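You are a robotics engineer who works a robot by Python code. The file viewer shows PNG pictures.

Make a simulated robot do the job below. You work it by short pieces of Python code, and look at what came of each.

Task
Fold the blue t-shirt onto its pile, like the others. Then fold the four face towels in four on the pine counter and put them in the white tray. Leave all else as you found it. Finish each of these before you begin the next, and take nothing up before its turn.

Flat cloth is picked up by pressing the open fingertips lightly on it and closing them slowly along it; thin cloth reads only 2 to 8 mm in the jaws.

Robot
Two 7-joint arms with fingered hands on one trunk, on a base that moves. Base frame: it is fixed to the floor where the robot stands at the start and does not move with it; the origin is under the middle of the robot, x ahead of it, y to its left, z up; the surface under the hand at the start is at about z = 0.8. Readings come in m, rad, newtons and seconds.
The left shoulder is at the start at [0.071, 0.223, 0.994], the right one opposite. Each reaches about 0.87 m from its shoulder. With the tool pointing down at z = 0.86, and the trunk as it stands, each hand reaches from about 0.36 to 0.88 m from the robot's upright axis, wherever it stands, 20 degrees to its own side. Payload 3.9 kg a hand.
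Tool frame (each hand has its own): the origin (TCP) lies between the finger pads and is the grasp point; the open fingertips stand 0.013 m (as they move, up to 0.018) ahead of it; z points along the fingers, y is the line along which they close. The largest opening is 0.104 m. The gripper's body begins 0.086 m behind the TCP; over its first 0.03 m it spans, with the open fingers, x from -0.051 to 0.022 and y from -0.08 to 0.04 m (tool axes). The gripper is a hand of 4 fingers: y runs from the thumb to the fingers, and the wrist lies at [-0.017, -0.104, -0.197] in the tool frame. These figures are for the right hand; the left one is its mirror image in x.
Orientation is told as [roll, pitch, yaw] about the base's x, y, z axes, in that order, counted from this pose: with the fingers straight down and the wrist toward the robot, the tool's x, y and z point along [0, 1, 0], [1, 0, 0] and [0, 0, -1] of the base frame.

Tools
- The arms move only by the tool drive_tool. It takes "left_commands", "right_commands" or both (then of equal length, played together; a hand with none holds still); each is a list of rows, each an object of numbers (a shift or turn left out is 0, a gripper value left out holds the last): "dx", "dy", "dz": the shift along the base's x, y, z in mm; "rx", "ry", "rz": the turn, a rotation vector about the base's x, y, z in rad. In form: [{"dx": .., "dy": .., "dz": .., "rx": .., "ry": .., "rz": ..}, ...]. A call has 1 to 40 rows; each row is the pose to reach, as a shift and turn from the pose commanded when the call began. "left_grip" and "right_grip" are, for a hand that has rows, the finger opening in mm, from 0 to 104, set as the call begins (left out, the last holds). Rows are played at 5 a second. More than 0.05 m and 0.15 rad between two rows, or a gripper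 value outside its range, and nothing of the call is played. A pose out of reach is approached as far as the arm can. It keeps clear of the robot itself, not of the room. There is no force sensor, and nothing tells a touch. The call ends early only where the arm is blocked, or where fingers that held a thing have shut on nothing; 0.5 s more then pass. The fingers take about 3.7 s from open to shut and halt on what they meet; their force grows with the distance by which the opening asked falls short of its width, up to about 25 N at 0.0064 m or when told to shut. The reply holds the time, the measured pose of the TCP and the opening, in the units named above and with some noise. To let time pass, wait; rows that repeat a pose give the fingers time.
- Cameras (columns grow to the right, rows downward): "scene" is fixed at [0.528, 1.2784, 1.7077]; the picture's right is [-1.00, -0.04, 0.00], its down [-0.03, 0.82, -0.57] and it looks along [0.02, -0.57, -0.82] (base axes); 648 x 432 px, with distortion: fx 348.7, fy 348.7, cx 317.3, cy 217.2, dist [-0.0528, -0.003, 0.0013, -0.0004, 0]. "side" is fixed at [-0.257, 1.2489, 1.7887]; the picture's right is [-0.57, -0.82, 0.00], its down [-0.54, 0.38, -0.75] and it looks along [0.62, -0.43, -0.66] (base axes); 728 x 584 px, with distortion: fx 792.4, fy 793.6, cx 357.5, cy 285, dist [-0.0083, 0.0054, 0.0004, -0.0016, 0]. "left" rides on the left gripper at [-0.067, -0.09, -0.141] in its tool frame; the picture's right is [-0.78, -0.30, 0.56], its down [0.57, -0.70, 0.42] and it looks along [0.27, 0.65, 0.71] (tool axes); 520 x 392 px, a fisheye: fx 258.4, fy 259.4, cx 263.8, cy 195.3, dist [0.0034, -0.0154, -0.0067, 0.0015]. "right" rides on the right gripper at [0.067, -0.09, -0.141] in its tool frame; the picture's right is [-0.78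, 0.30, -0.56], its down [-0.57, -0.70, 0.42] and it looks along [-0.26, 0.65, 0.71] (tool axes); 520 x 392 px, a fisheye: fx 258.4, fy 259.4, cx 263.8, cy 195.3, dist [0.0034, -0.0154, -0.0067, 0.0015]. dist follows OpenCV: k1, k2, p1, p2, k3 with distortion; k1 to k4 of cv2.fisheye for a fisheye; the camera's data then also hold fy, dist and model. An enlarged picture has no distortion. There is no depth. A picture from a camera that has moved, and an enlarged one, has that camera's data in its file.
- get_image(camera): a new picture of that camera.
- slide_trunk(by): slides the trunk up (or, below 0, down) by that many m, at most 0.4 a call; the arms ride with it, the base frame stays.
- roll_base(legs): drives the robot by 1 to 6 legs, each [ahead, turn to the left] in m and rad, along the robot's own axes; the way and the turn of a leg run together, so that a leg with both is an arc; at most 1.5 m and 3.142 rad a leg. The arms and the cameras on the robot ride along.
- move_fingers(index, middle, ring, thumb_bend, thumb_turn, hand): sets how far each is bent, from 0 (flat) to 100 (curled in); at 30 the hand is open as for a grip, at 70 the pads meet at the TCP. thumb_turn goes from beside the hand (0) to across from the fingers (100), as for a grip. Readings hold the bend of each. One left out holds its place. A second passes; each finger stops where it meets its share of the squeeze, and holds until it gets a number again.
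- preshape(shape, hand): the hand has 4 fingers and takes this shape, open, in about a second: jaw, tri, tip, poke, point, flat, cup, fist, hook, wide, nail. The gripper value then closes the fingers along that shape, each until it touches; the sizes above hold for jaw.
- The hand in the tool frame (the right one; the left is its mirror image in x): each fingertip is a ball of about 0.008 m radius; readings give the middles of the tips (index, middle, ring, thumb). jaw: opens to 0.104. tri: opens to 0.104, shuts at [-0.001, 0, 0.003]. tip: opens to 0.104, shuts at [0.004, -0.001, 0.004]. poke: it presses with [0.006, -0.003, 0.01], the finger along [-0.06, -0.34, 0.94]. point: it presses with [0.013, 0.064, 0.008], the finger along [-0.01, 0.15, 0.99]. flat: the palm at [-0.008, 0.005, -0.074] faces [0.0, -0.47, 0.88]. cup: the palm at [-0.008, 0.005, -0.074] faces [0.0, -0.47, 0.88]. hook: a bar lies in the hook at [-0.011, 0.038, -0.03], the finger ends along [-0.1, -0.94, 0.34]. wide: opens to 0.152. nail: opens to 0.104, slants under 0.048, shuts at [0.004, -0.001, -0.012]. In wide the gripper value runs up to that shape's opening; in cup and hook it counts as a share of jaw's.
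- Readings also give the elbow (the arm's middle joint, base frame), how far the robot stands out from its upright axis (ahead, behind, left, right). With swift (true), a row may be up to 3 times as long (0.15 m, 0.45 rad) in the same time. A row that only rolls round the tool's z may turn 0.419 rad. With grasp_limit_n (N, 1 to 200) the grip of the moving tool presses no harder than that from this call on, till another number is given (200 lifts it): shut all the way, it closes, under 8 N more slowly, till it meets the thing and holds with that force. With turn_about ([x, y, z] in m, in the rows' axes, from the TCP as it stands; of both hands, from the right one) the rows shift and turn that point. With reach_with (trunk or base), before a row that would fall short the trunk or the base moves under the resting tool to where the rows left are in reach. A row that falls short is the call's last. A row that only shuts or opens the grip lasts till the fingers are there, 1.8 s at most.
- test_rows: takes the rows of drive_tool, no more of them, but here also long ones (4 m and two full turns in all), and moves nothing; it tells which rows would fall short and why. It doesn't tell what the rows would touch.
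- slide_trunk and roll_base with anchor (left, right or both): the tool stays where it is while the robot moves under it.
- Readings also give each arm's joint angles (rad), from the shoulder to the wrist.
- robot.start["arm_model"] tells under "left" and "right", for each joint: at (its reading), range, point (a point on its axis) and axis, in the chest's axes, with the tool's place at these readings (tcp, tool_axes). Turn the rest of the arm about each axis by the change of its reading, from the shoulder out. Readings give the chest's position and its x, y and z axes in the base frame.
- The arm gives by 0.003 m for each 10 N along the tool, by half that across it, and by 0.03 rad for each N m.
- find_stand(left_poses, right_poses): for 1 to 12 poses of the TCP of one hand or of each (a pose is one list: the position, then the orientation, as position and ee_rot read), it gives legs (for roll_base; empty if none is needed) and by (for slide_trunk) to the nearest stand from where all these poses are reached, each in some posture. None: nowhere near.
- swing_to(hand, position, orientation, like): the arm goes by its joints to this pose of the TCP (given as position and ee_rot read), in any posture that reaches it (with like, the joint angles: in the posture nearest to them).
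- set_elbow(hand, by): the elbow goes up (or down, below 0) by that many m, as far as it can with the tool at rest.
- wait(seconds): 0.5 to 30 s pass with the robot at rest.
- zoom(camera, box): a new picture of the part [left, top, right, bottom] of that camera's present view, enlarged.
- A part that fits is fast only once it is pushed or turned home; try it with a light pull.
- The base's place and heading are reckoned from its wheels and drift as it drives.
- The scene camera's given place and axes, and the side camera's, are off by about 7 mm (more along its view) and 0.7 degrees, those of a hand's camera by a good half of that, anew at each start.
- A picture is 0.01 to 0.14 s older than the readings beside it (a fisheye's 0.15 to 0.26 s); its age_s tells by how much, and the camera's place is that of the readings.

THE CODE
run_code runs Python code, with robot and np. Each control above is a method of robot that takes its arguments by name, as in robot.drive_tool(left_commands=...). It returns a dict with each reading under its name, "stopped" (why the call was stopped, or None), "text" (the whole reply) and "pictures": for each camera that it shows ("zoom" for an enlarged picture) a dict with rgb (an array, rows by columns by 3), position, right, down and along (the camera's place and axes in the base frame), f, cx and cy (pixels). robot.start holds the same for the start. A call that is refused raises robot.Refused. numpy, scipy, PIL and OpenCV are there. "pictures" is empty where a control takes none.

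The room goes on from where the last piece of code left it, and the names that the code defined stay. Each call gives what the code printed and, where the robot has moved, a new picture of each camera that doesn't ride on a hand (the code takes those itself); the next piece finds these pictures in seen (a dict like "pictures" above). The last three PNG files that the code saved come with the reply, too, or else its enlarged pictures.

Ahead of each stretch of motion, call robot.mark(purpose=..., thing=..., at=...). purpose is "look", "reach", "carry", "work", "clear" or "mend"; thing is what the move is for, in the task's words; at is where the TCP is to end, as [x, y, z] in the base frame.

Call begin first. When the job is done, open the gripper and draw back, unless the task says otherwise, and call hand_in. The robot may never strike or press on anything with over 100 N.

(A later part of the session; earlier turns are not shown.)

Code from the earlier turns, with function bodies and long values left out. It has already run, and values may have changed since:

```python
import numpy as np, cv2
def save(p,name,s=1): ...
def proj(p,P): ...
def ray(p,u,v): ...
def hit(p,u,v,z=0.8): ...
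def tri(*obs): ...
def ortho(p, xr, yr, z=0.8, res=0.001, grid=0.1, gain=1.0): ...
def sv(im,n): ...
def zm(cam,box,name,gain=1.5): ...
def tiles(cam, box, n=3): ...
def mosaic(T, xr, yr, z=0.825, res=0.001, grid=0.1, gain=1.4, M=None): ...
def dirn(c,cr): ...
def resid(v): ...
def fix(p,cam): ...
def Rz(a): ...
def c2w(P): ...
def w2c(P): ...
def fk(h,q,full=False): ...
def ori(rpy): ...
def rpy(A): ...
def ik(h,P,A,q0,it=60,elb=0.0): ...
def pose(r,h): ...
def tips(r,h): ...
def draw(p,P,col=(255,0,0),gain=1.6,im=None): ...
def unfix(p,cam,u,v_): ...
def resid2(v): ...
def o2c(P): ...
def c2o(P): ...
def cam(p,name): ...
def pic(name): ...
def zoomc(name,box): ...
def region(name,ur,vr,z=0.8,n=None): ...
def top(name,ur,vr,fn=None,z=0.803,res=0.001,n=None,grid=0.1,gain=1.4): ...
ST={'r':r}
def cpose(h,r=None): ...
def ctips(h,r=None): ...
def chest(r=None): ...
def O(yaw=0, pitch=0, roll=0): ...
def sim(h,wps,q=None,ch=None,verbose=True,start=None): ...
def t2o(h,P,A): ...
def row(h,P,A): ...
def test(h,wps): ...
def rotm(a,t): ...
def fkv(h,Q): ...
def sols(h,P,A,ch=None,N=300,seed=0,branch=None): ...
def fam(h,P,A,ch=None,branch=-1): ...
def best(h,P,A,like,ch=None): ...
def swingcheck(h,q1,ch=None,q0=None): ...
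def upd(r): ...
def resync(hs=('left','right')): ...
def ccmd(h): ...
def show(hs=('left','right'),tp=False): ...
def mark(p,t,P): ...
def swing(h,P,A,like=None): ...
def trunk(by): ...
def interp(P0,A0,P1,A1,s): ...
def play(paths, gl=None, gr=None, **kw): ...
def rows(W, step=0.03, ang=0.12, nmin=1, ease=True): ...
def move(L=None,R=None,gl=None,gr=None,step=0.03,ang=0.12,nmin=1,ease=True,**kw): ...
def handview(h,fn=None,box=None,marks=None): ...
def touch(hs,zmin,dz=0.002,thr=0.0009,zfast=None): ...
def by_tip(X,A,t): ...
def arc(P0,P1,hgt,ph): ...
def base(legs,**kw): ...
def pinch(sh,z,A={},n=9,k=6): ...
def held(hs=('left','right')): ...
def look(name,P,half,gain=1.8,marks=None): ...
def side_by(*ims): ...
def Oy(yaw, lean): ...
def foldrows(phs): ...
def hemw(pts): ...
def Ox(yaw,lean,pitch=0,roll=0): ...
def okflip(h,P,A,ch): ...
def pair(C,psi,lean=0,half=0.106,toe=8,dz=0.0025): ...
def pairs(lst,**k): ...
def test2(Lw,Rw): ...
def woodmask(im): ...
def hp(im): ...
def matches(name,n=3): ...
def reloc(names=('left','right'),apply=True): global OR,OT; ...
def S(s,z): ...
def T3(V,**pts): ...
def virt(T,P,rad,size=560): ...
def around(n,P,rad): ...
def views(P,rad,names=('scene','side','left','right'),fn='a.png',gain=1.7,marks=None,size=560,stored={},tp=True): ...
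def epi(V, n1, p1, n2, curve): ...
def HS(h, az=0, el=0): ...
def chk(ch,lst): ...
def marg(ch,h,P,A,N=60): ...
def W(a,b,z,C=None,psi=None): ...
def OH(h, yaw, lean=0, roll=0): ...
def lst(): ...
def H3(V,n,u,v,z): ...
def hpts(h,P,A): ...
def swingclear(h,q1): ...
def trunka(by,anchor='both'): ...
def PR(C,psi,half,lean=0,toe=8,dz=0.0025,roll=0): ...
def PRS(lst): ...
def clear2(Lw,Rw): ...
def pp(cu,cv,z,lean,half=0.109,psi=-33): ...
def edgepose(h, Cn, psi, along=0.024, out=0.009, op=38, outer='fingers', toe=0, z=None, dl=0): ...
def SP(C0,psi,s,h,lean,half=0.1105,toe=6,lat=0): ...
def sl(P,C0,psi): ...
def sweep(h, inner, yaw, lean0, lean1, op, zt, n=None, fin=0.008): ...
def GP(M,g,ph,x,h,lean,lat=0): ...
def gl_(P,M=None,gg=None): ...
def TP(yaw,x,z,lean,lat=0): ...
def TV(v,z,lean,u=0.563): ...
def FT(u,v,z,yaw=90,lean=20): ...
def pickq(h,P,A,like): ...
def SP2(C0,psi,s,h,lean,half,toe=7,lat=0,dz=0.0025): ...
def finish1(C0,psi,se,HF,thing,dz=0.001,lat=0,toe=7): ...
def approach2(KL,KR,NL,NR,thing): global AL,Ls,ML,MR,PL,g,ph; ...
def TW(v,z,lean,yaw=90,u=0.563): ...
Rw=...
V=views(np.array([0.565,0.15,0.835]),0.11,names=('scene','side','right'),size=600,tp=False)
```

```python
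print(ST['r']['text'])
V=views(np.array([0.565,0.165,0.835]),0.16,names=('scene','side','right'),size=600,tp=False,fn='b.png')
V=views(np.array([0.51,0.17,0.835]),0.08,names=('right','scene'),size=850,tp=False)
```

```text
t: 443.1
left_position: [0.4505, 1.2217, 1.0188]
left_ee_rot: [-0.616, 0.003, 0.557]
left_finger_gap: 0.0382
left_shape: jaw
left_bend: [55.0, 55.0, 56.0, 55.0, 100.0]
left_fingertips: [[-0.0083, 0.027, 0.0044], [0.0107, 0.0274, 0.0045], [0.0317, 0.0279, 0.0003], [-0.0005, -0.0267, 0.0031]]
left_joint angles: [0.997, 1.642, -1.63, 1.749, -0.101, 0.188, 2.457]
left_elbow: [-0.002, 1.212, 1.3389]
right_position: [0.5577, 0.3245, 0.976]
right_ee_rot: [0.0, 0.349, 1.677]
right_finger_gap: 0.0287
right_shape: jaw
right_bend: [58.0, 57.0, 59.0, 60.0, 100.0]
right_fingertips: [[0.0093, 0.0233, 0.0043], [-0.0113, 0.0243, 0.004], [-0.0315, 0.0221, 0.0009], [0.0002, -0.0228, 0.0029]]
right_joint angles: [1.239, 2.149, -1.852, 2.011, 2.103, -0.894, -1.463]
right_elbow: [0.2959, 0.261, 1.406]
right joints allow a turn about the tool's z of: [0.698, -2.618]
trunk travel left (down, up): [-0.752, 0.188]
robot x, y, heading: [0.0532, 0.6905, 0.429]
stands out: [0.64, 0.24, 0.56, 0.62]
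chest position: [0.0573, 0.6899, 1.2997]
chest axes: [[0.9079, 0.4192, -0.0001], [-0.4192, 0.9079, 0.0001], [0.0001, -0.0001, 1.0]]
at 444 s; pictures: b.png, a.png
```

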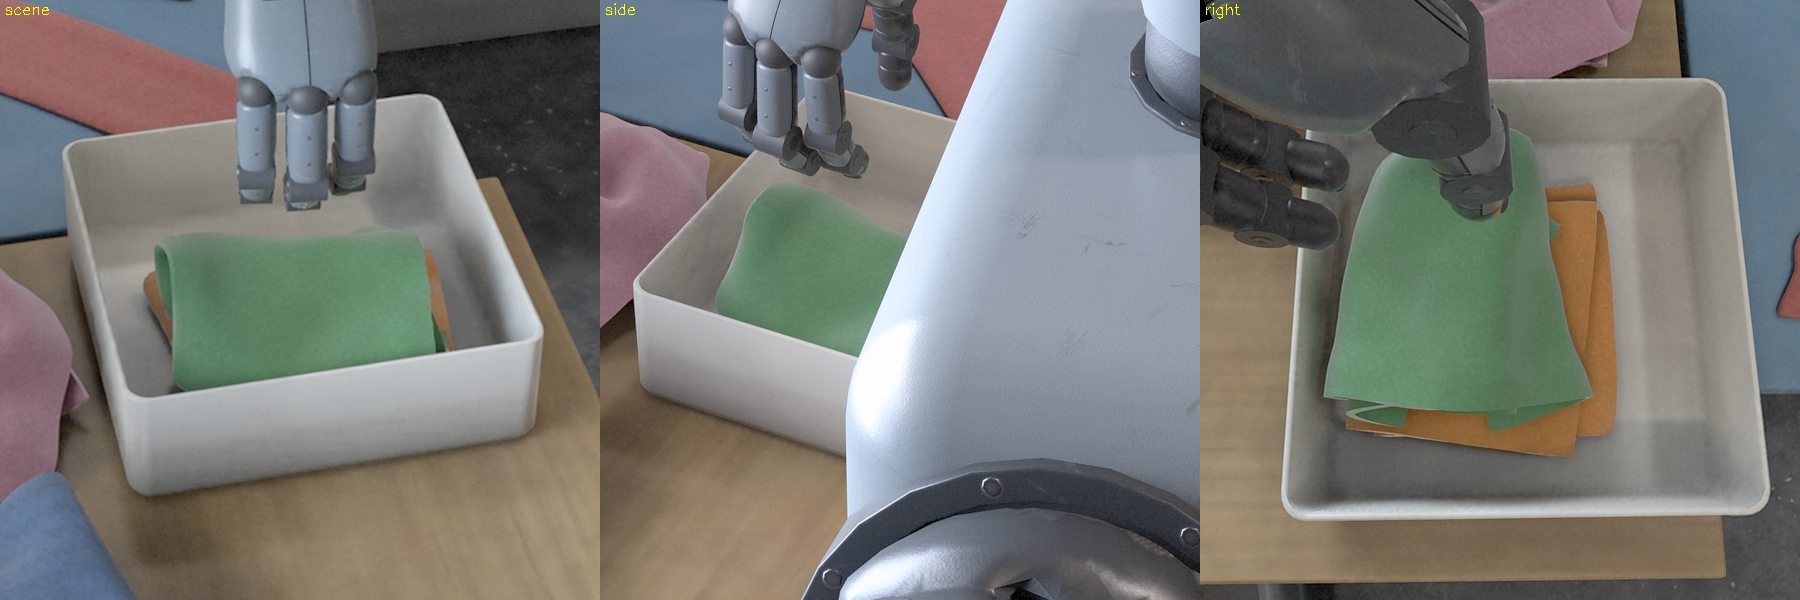

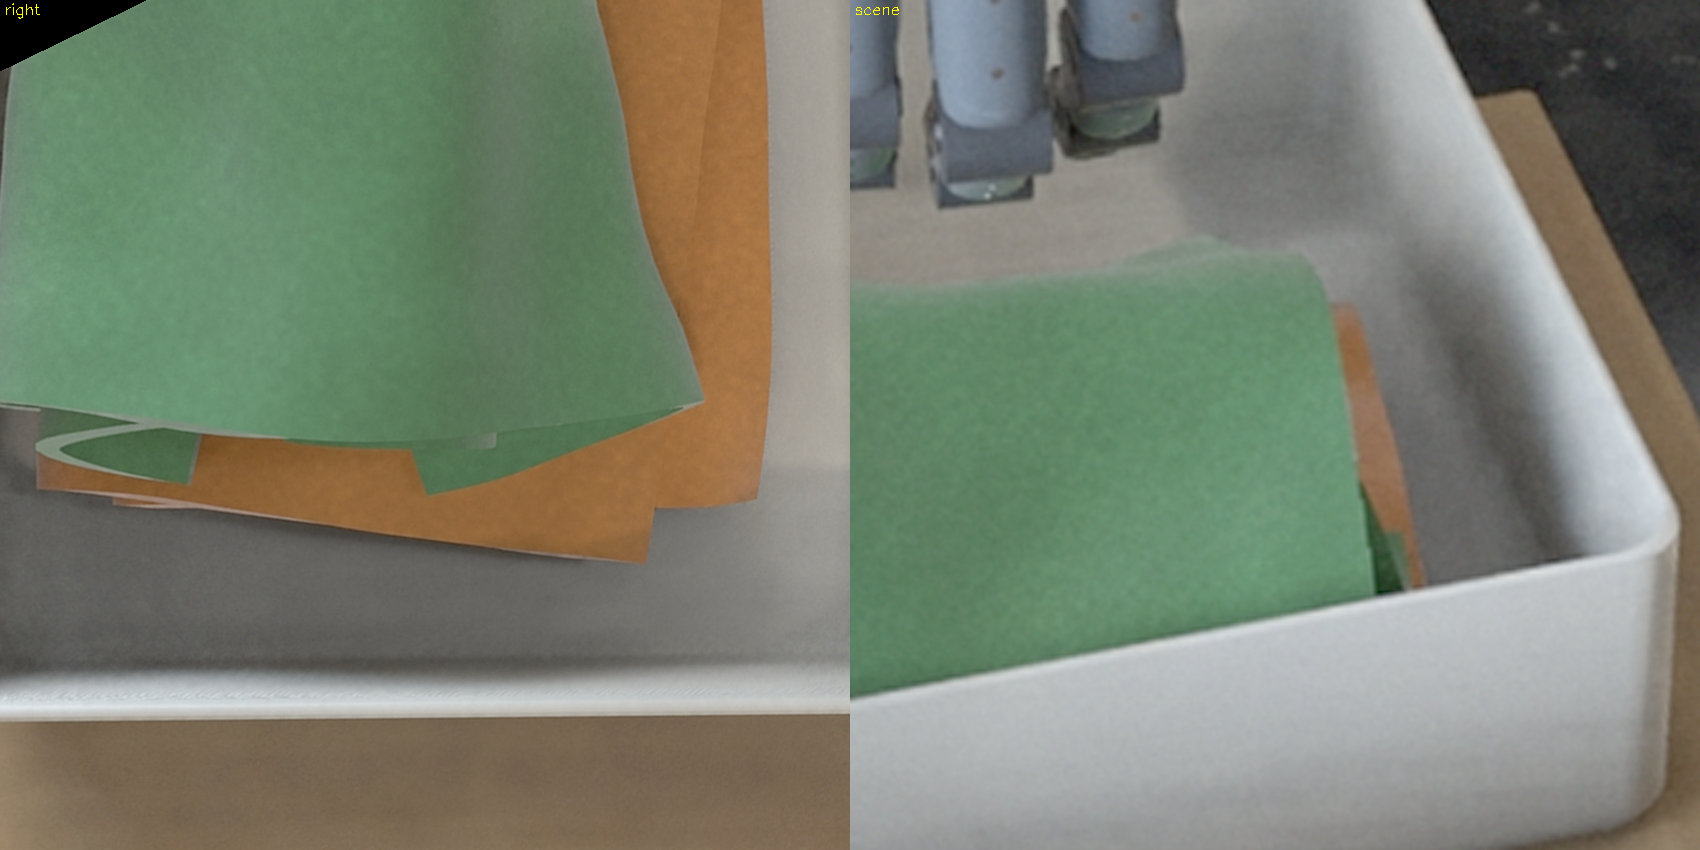

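```python
cv=[(1300,252),(1325,290),(1342,380),(1360,470),(1375,595)]
for p in [(140,422),(280,438),(400,440),(500,432),(600,418),(700,402)]:
    epi(V,'right',p,'scene',cv)
print('corners at z .825',H3(V,'right',428,495,0.825),H3(V,'right',190,485,0.828),H3(V,'right',38,447,0.84))
print('orange',H3(V,'right',646,562,0.82),H3(V,'right',38,488,0.822),H3(V,'right',757,497,0.81))
V=views(np.array([0.565,0.165,0.835]),0.16,names=('scene','side','right'),size=600,tp=False,fn='b.png')
for p in [(65,145),(437,96),(542,335),(128,397)]:print('rim',H3(V,'scene',*p,0.874))
for p in [(1288,513),(1766,508),(1722,84)]:print('rim',H3(V,'right',*p,0.874))
V=views(np.array([0.62,0.17,0.85]),0.08,names=('scene','side','right'),size=600,tp=False,fn='a.png')
```

```text
(140, 422) [0.5085 0.2173 0.8698] res 0.0 [1355.  444.]
(280, 438) [0.5056 0.1934 0.8753] res 0.0 [1334.  335.]
(400, 440) [0.5051 0.1738 0.877 ] res 0.0 [1306.  262.]
(500, 432) [0.5045 0.1581 0.8669] res 2.6 [1300.  252.]
(600, 418) [0.5039 0.1415 0.8543] res 6.7 [1300.  252.]
(700, 402) [0.5034 0.1239 0.8415] res 11.3 [1300.  252.]
corners at z .825 [0.497  0.1695 0.825 ] [0.4988 0.2152 0.828 ] [0.5056 0.2416 0.84  ]
orange [0.4839 0.1266 0.82  ] [0.4984 0.246  0.822 ] [0.4968 0.1026 0.81  ]
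rim [0.6721 0.0542 0.874 ]
rim [0.4613 0.0558 0.874 ]
rim [0.4624 0.261  0.874 ]
rim [0.6724 0.2596 0.874 ]
rim [0.4627 0.2556 0.874 ]
rim [0.4638 0.0517 0.874 ]
rim [0.6694 0.0514 0.874 ]
at 444 s; pictures: b.png, a.png
```

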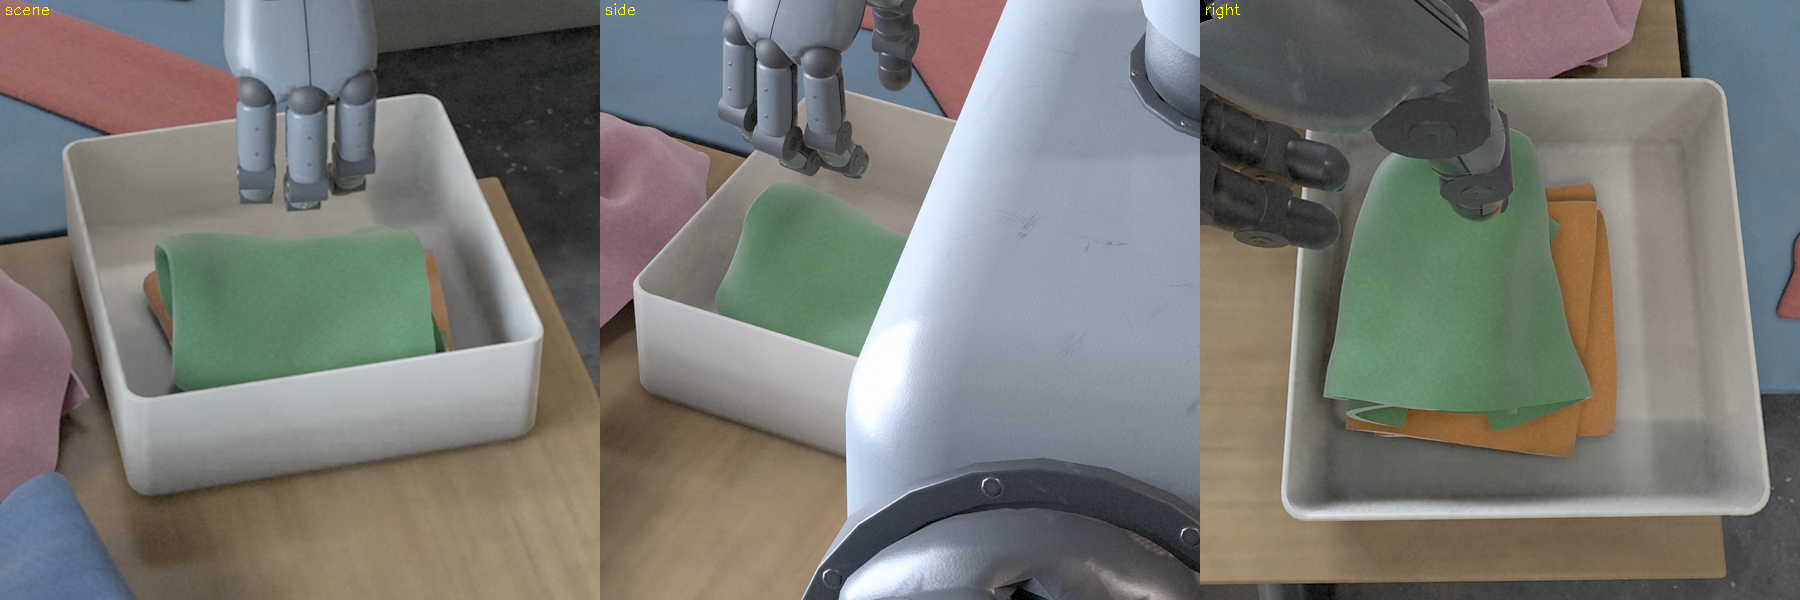

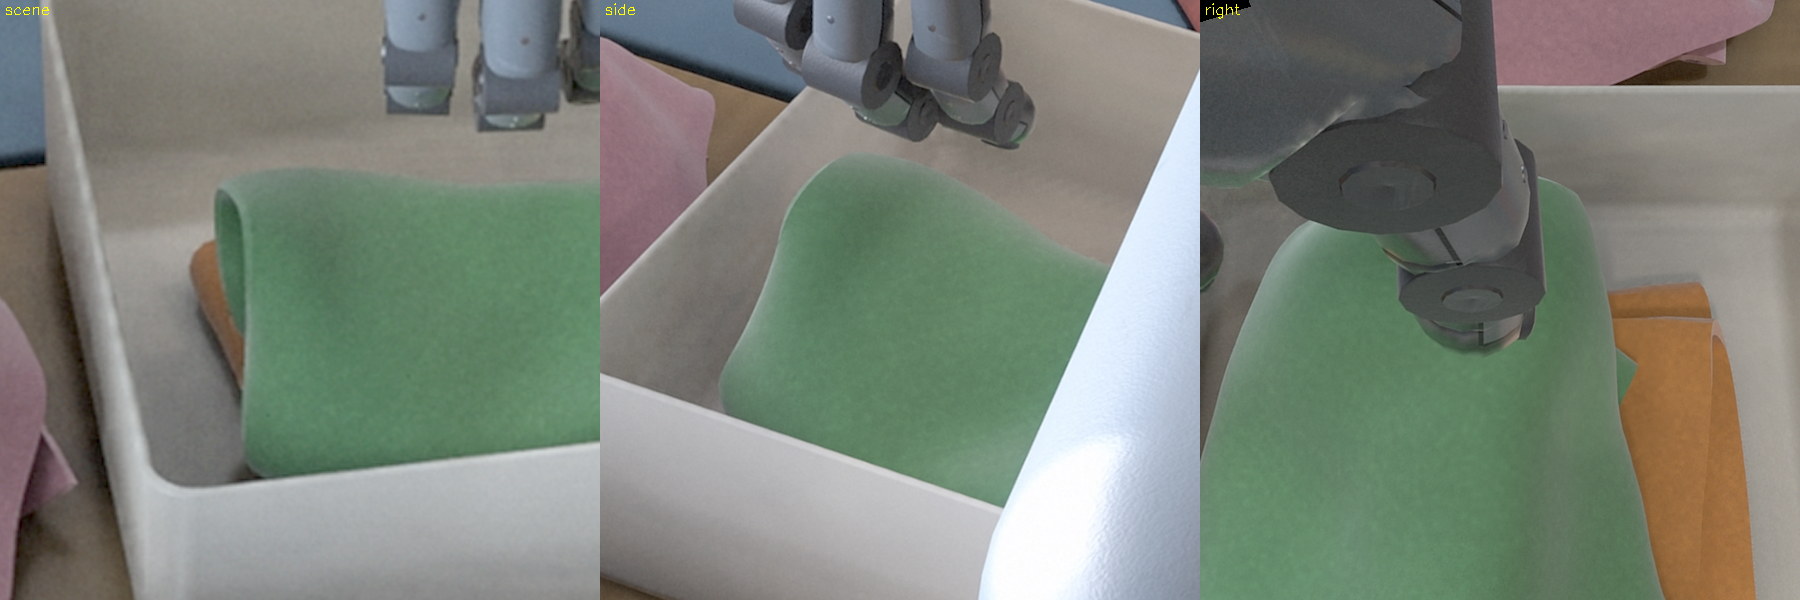

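```python
cv=[(724,410),(721,378),(752,320),(775,265),(786,215),(805,185),(830,162),(865,154)]
for p in [(250,465),(245,420),(248,350),(249,280),(247,215),(232,187),(217,200)]:
    epi(V,'scene',p,'side',cv)
cv=[(865,154),(920,165),(980,205),(1040,242),(1105,265)]
for p in [(300,168),(380,177),(470,187),(560,184)]:
    epi(V,'scene',p,'side',cv)
print(H3(V,'right',1637,363,0.825))
```

```text
(250, 465) [0.6425 0.225  0.8441] res 0.1 [723. 403.]
(245, 420) [0.6429 0.2199 0.8552] res 0.1 [731. 359.]
(248, 350) [0.6401 0.2084 0.8689] res 0.1 [762. 297.]
(249, 280) [0.6384 0.2    0.8857] res 0.1 [783. 230.]
(247, 215) [0.6365 0.1854 0.895 ] res 0.1 [816. 174.]
(232, 187) [0.6372 0.1652 0.8878] res 0.0 [852. 157.]
(217, 200) [0.6418 0.1688 0.8869] res 0.0 [830. 162.]
(300, 168) [0.618  0.1585 0.8861] res 0.0 [928. 170.]
(380, 177) [0.5981 0.1664 0.8866] res 0.0 [980. 205.]
(470, 187) [0.5758 0.1752 0.8878] res 0.3 [1040.  242.]
(560, 184) [0.5594 0.2073 0.9135] res 0.7 [1040.  242.]
[0.6121 0.1311 0.825 ]
at 444 s; pictures: none, as the robot has not moved
```

```python
Pg=np.array([0.568,0.184,0.863])
Rw=[TW(0.186,0.93,10,87,u=0.568),TW(0.184,0.89,6,88,u=0.568),TW(0.184,0.863,5,88,u=0.568)]
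mark('mend','green face towel',Pg)
test('right',Rw)
move(R=Rw,gr=58,step=0.018)
show(['right'],tp=True)
V=views(np.array([0.545,0.18,0.85]),0.095,names=('scene','side','right'),size=600,tp=False)
```

```text
right every row is in reach
right fingertips at the last pose, as now bent (base frame): [[0.549, 0.334, 0.857], [0.569, 0.337, 0.857], [0.589, 0.341, 0.86], [0.568, 0.282, 0.862]]
right t 446.5 [0.5681 0.1843 0.8633] err mm [0.1 0.3 0.3] rot [-0.002  0.     0.002] gap 0.058 [48.0, 48.0, 48.0, 48.0, 100.0] q [1.004, 1.726, -1.951, 1.433, 2.836, -0.915, -2.225]
    tips [[0.0102, 0.0369, 0.0044], [-0.0105, 0.0356, 0.004], [-0.0323, 0.0368, 0.0017], [-0.0002, -0.0376, 0.0021]] z [0.8556 0.8562 0.8583 0.8646]
at 447 s; pictures: scene, side, a.png
```

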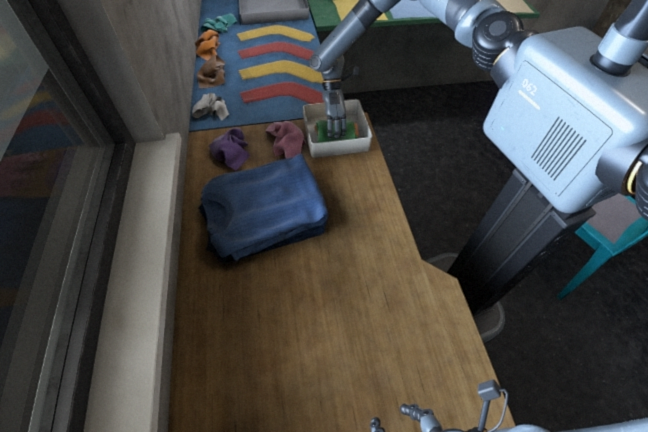

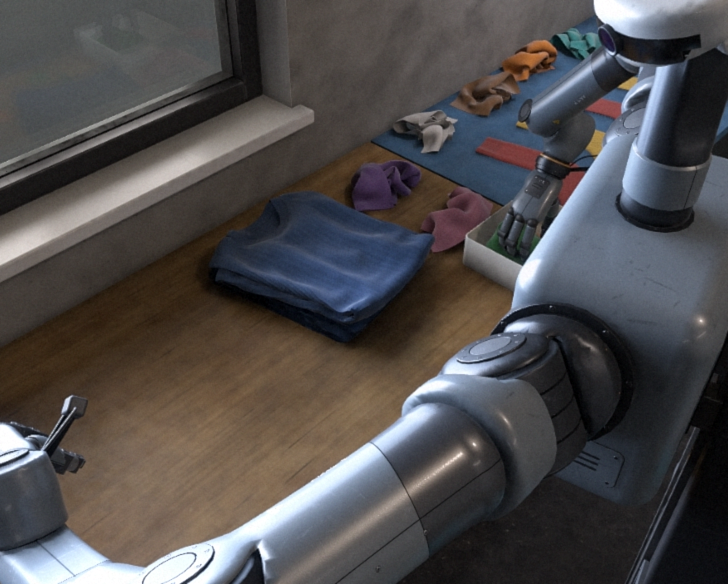

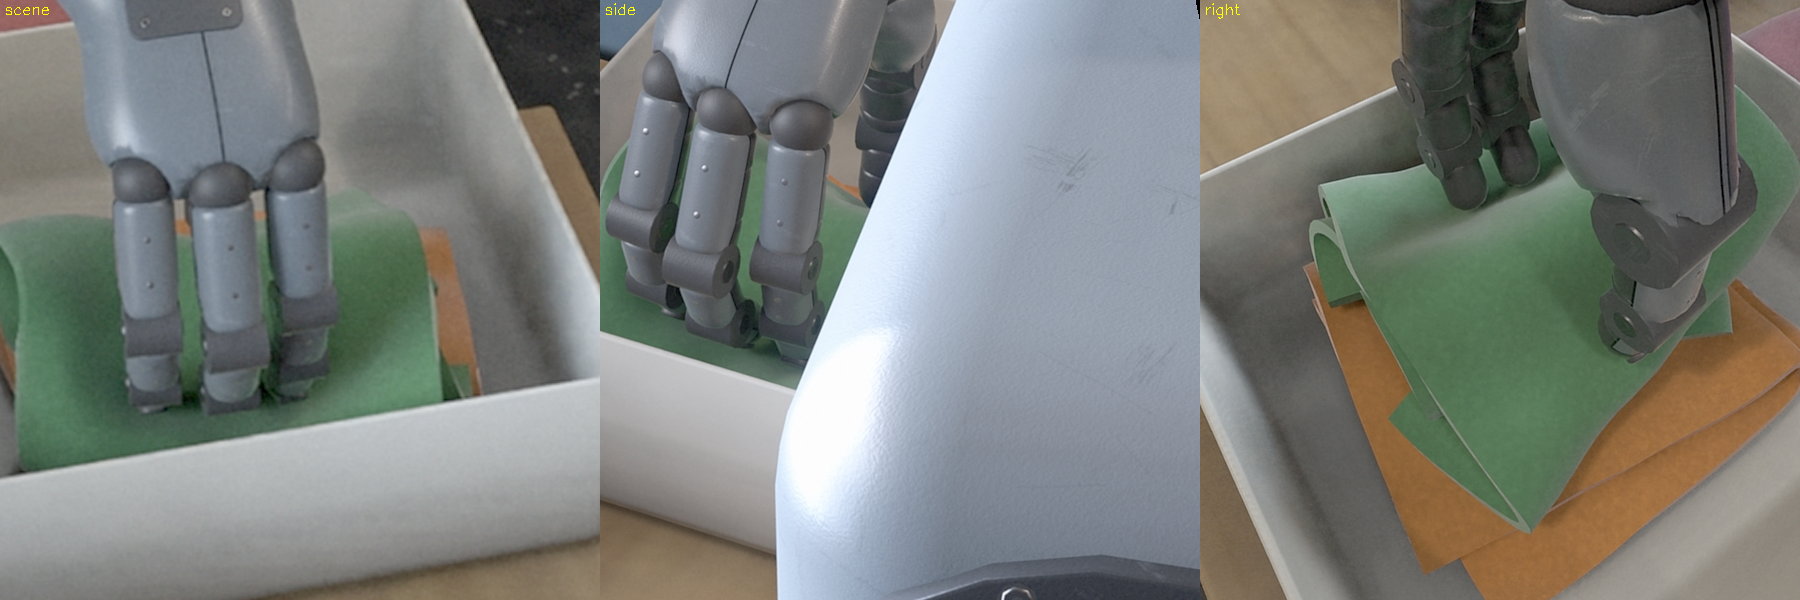

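```python
V=views(np.array([0.505,0.185,0.84]),0.075,names=('right',),size=1000,tp=False)
test('right',[TW(0.184,0.856,-2,88,u=0.568),TW(0.184,0.853,-6,88,u=0.568)])
```

```text
right every row is in reach
right fingertips at the last pose, as now bent (base frame): [[0.546, 0.344, 0.853], [0.567, 0.347, 0.853], [0.589, 0.351, 0.856], [0.569, 0.272, 0.846]]
at 447 s; pictures: scene, side, a.png
```

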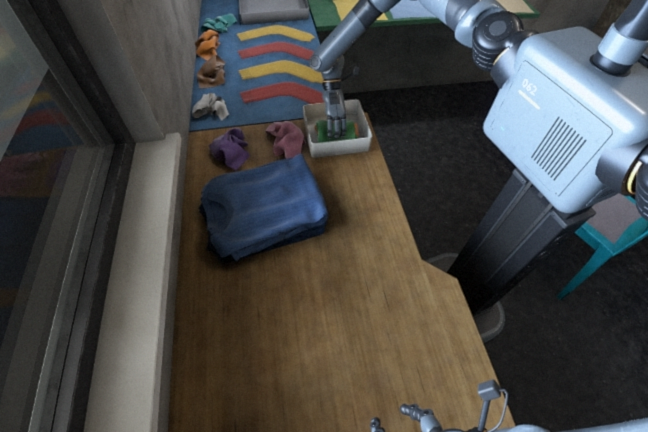

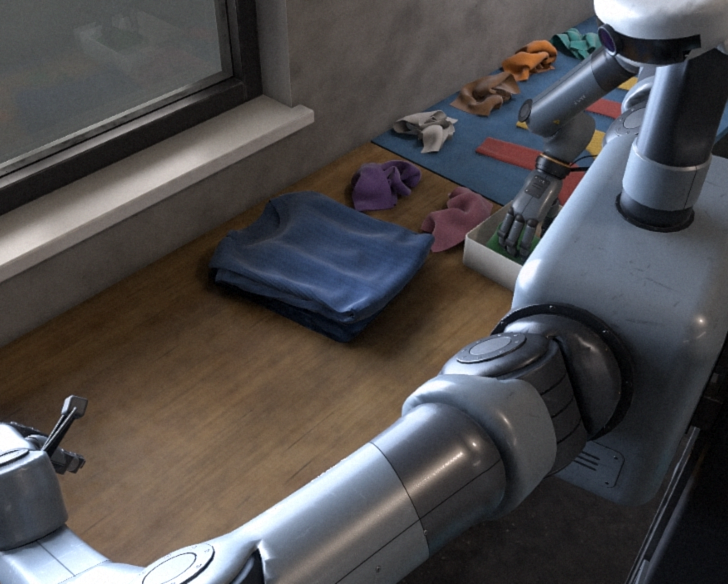

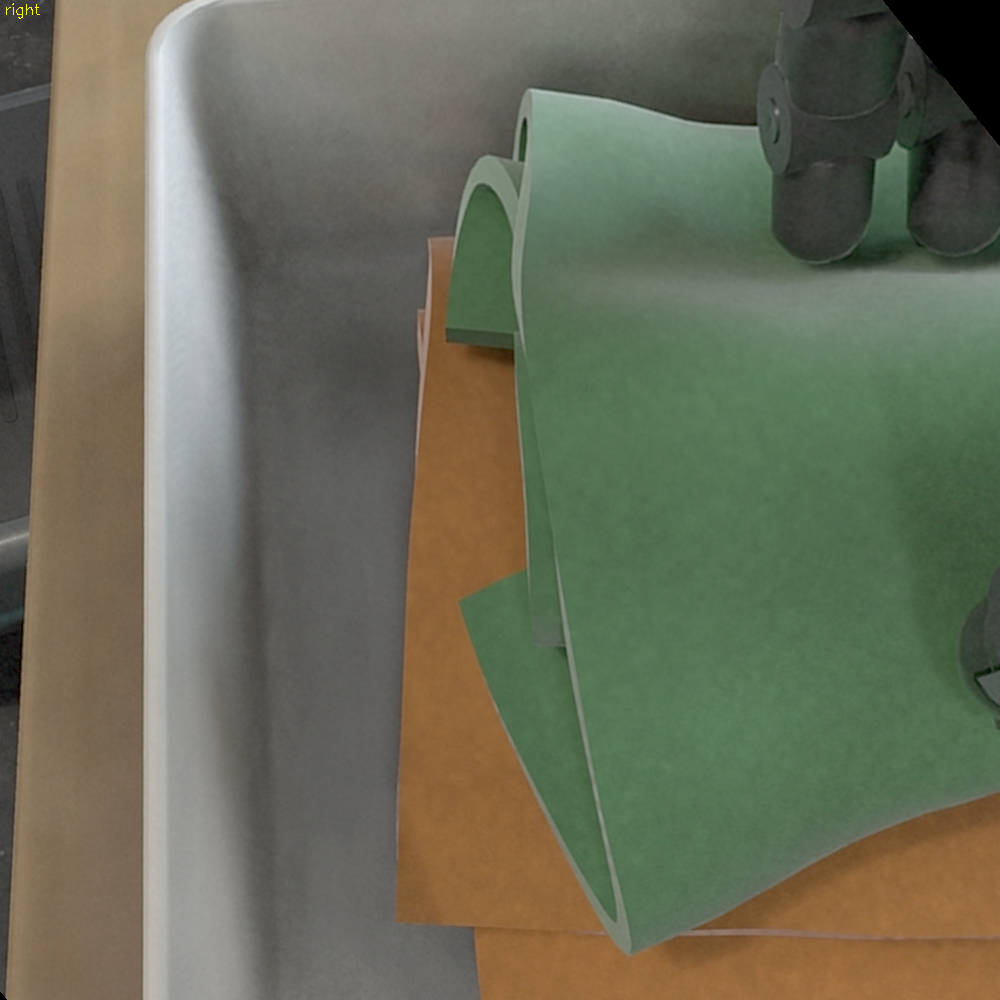

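```python
for p in [(633,953),(760,890),(880,830),(995,792)]:print(H3(V,'right',*p,0.842))
print('orange edge',H3(V,'right',700,930,0.82),H3(V,'right',990,938,0.82))
Rw=[TW(0.172,0.876,2,90,u=0.566),TW(0.152,0.868,-4,92,u=0.565),TW(0.150,0.846,-8,92,u=0.565)]
test('right',Rw)
for P_,A_ in Rw: print(np.round(P_+np.array(ST['r']['right_fingertips'])@A_.T,3)[[0,1,3]].tolist())
print(marg(chest(),'right',*Rw[-1]))
```

```text
[0.5146 0.1194 0.842 ]
[0.532  0.1252 0.842 ]
[0.5493 0.1309 0.842 ]
[0.5657 0.134  0.842 ]
orange edge [0.5271 0.123  0.82  ] [0.5684 0.1173 0.82  ]
right every row is in reach
right fingertips at the last pose, as now bent (base frame): [[0.548, 0.309, 0.847], [0.569, 0.313, 0.847], [0.59, 0.319, 0.85], [0.576, 0.239, 0.838]]
[[0.556, 0.209, 0.87], [0.576, 0.207, 0.871], [0.566, 0.134, 0.875]]
[[0.554, 0.189, 0.866], [0.574, 0.188, 0.866], [0.567, 0.115, 0.863]]
[[0.554, 0.187, 0.847], [0.574, 0.186, 0.847], [0.566, 0.113, 0.839]]
0.053669414380543845
at 447 s; pictures: scene, side
```

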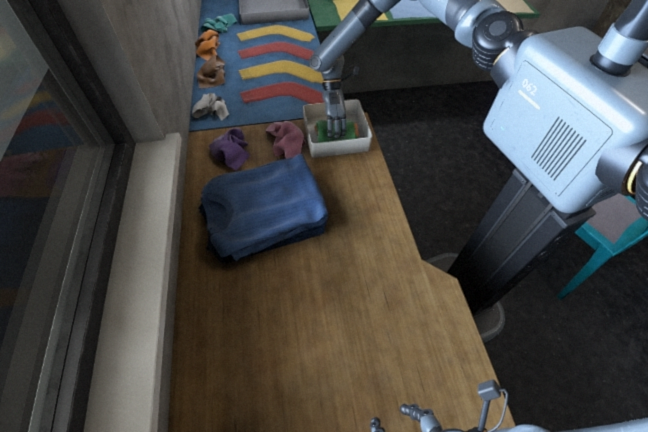

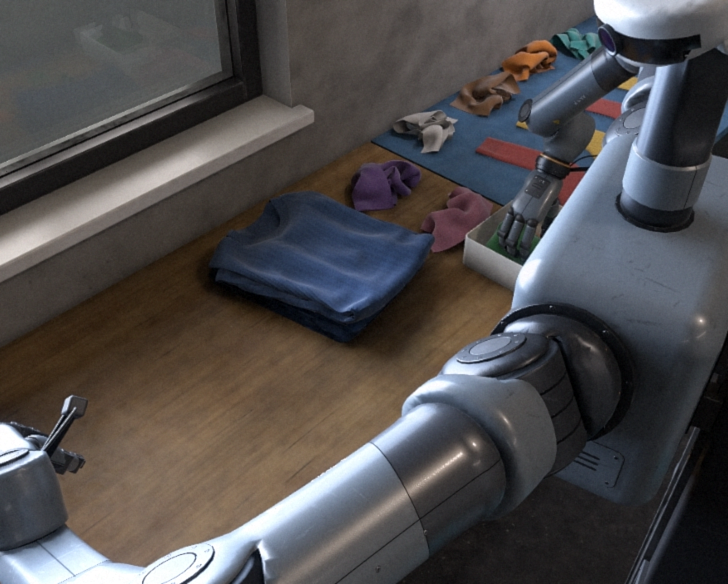

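```python
Rw=[TW(0.176,0.88,4,89,u=0.567),TW(0.154,0.872,0,90,u=0.566),TW(0.152,0.8445,-4,90,u=0.566)]
mark('mend','green face towel',Rw[-1][0])
move(R=Rw,gr=50,step=0.014)
show(['right'],tp=True);print(ctips('right'))
V=views(np.array([0.545,0.16,0.84]),0.095,names=('scene','right'),size=750,tp=False)
```

```text
right t 448.4 [0.565  0.1526 0.8469] err mm [-1.   0.6  2.4] rot [ 0.003 -0.003 -0.   ] gap 0.0234 [63.0, 63.0, 65.0, 61.0, 100.0] q [0.429, 1.557, -1.318, 1.035, 2.847, -1.258, -2.358]
    tips [[0.0074, 0.0173, 0.0029], [-0.0115, 0.0171, 0.0032], [-0.031, 0.0149, 0.0001], [0.0013, -0.0181, 0.0025]] z [0.8452 0.845  0.848  0.8431]
[[0.5576 0.17   0.8452]
 [0.5766 0.1699 0.845 ]
 [0.596  0.1674 0.848 ]
 [0.5637 0.1347 0.8431]]
at 449 s; pictures: scene, side, a.png
```

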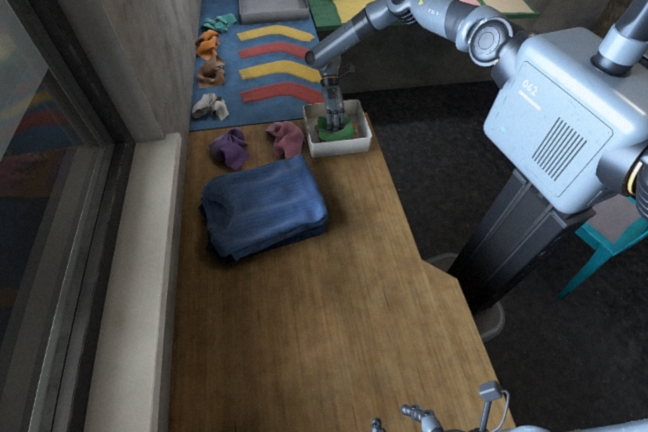

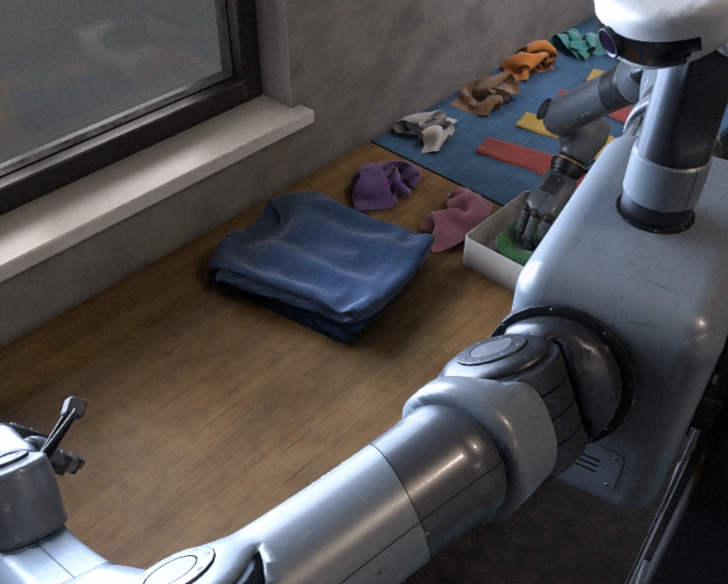

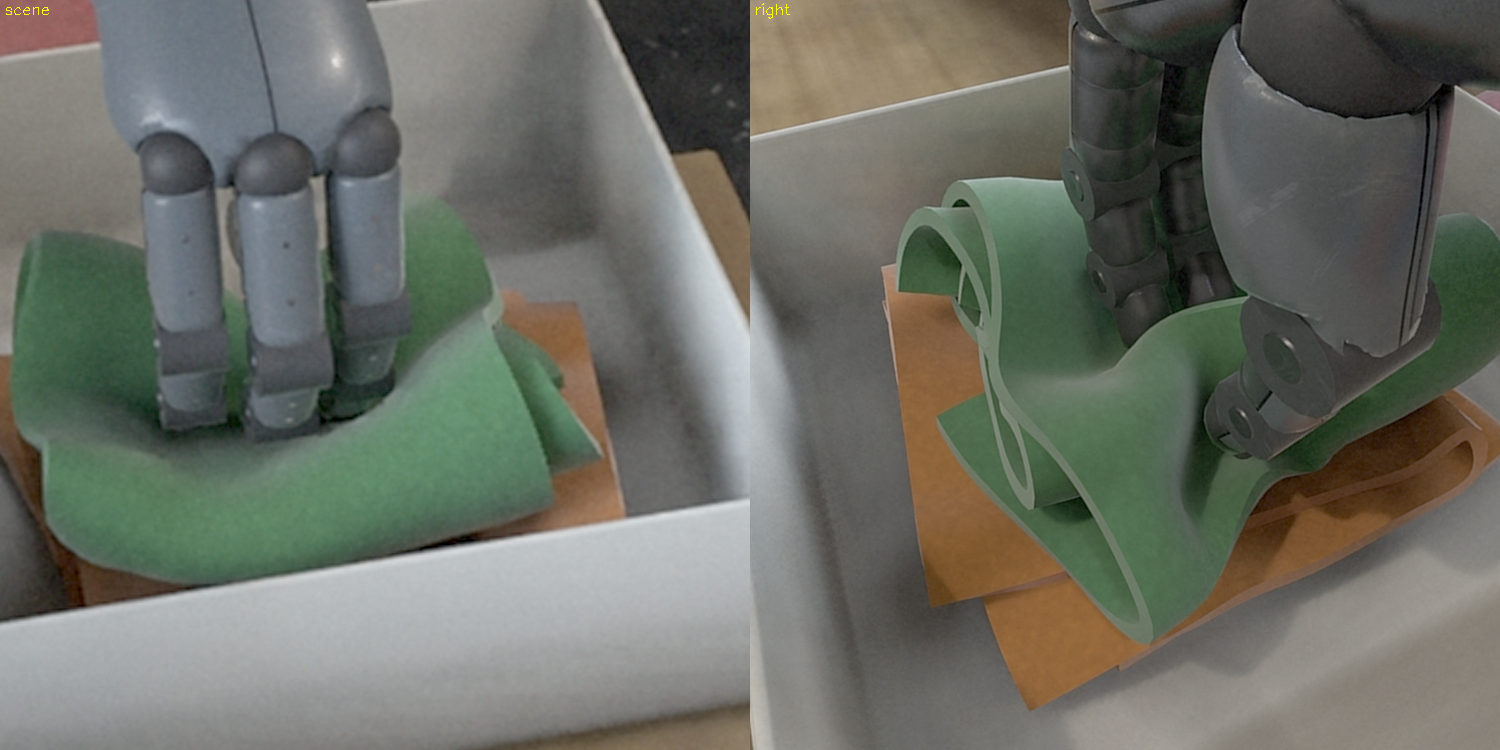

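```python
Rw=[TW(0.153,0.8445,-4,90,u=0.566),TW(0.155,0.8445,-4,90,u=0.566),TW(0.157,0.8445,-3,90,u=0.566),TW(0.158,0.8445,-3,90,u=0.566),TW(0.158,0.8445,-3,90,u=0.566)]
play({'right':Rw},gr=0)
held(['right']);show(['right'],tp=True)
V=views(np.array([0.545,0.16,0.84]),0.095,names=('scene','right'),size=750,tp=False)
```

```text
right gap 0.0135 thumb to index, middle mm [23.7 24. ] [68.0, 67.0, 69.0, 66.0, 100.0] (empty 12.7, 15.0)
right t 450.1 [0.5661 0.1576 0.8469] err mm [ 0.1 -0.4  2.4] rot [ 0.004 -0.005 -0.   ] gap 0.0135 [68.0, 67.0, 69.0, 66.0, 100.0] q [0.332, 1.569, -1.176, 1.096, 2.773, -1.22, -2.309]
    tips [[0.0079, 0.0135, 0.0028], [-0.0109, 0.0124, 0.0026], [-0.0297, 0.0099, 0.0004], [0.0001, -0.0088, 0.0007]] z [0.8448 0.8451 0.8472 0.8457]
at 450 s; pictures: scene, side, a.png
```

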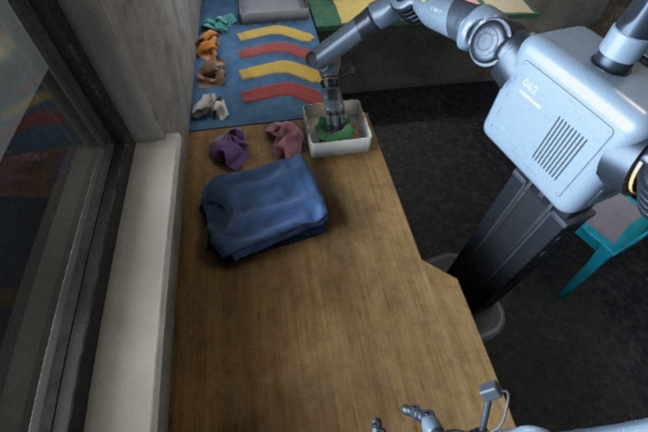

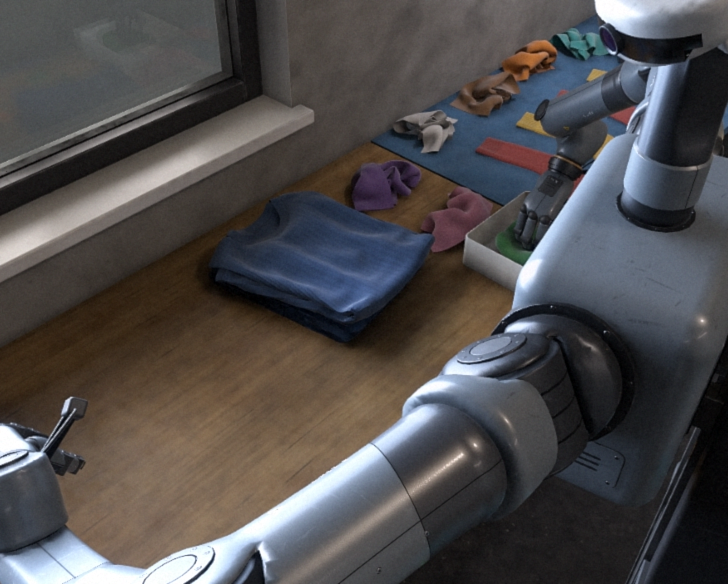

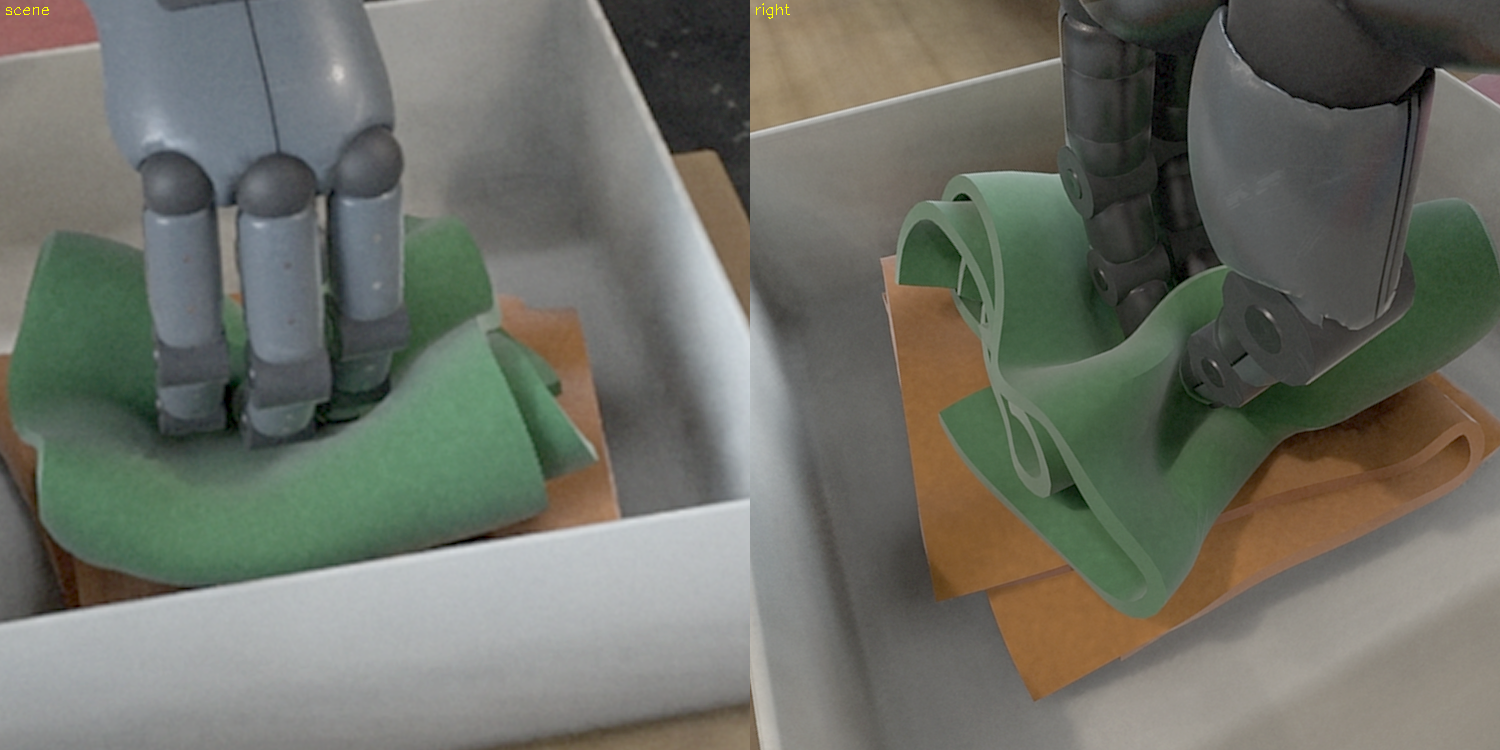

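```python
Rw=[TW(0.165,0.90,4,90,u=0.566),TW(0.18,0.98,14,88,u=0.568),TW(0.21,1.08,20,86,u=0.575)]
mark('mend','green face towel',Rw[-1][0])
test('right',Rw)
move(R=Rw,step=0.025)
held(['right']);show(['right'])
V=views(np.array([0.57,0.19,0.96]),0.17,names=('scene','side','right'),size=600,tp=False)
```

```text
right every row is in reach
right fingertips at the last pose, as now bent (base frame): [[0.554, 0.347, 1.073], [0.573, 0.349, 1.073], [0.592, 0.35, 1.077], [0.564, 0.328, 1.082]]
right gap 0.0078 thumb to index, middle mm [22.7 23.9] [69.0, 68.0, 70.0, 67.0, 100.0] (empty 12.7, 15.0)
right t 452.8 [0.5752 0.2103 1.0794] err mm [ 0.2  0.3 -0.6] rot [-0.002  0.     0.004] gap 0.0078 [69.0, 68.0, 70.0, 67.0, 100.0] q [0.452, 2.346, -0.955, 2.018, 2.513, -0.995, -1.606]
at 454 s; pictures: scene, side, a.png
```

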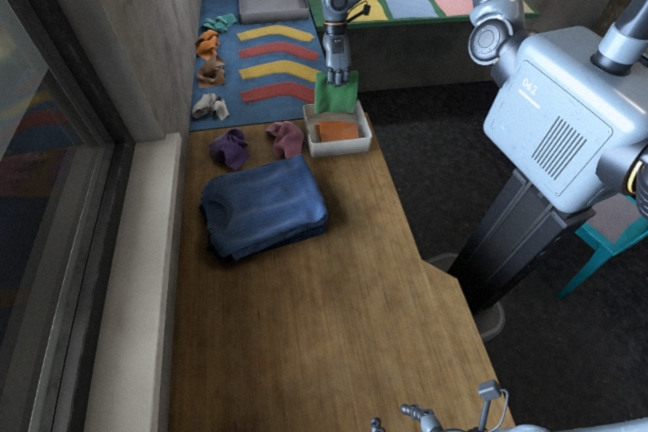

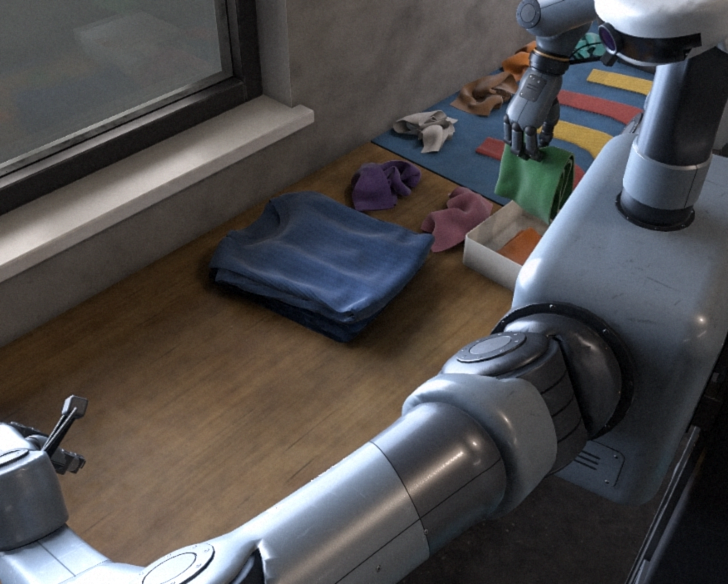

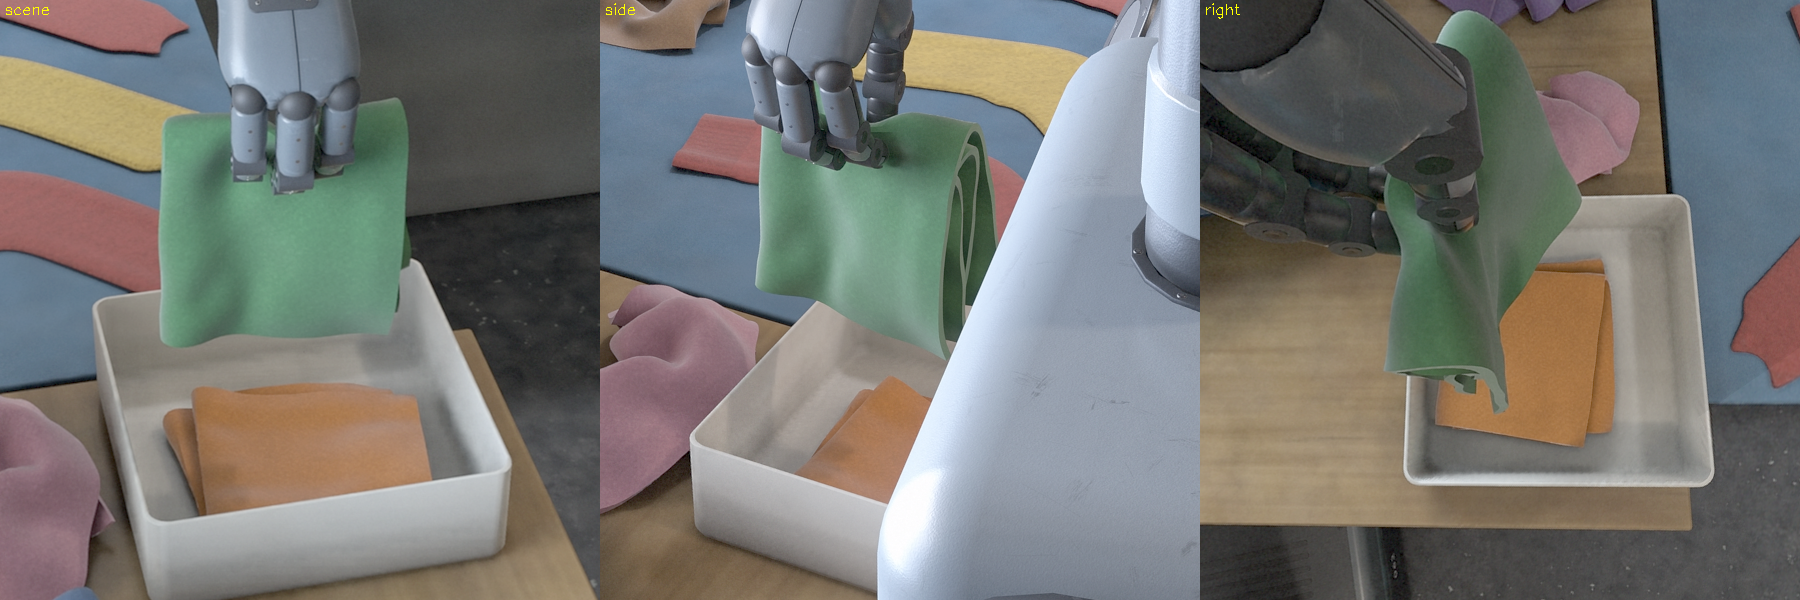

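```python
V=views(np.array([0.55,0.2,1.01]),0.095,names=('scene','side','right','left'),size=800,tp=False)
```

```text
left not in view
at 454 s; pictures: none, as the robot has not moved
```

```python
V=views(np.array([0.55,0.2,1.01]),0.095,names=('scene','side','right'),size=640,tp=False)
```

```text
at 454 s; pictures: a.png
```

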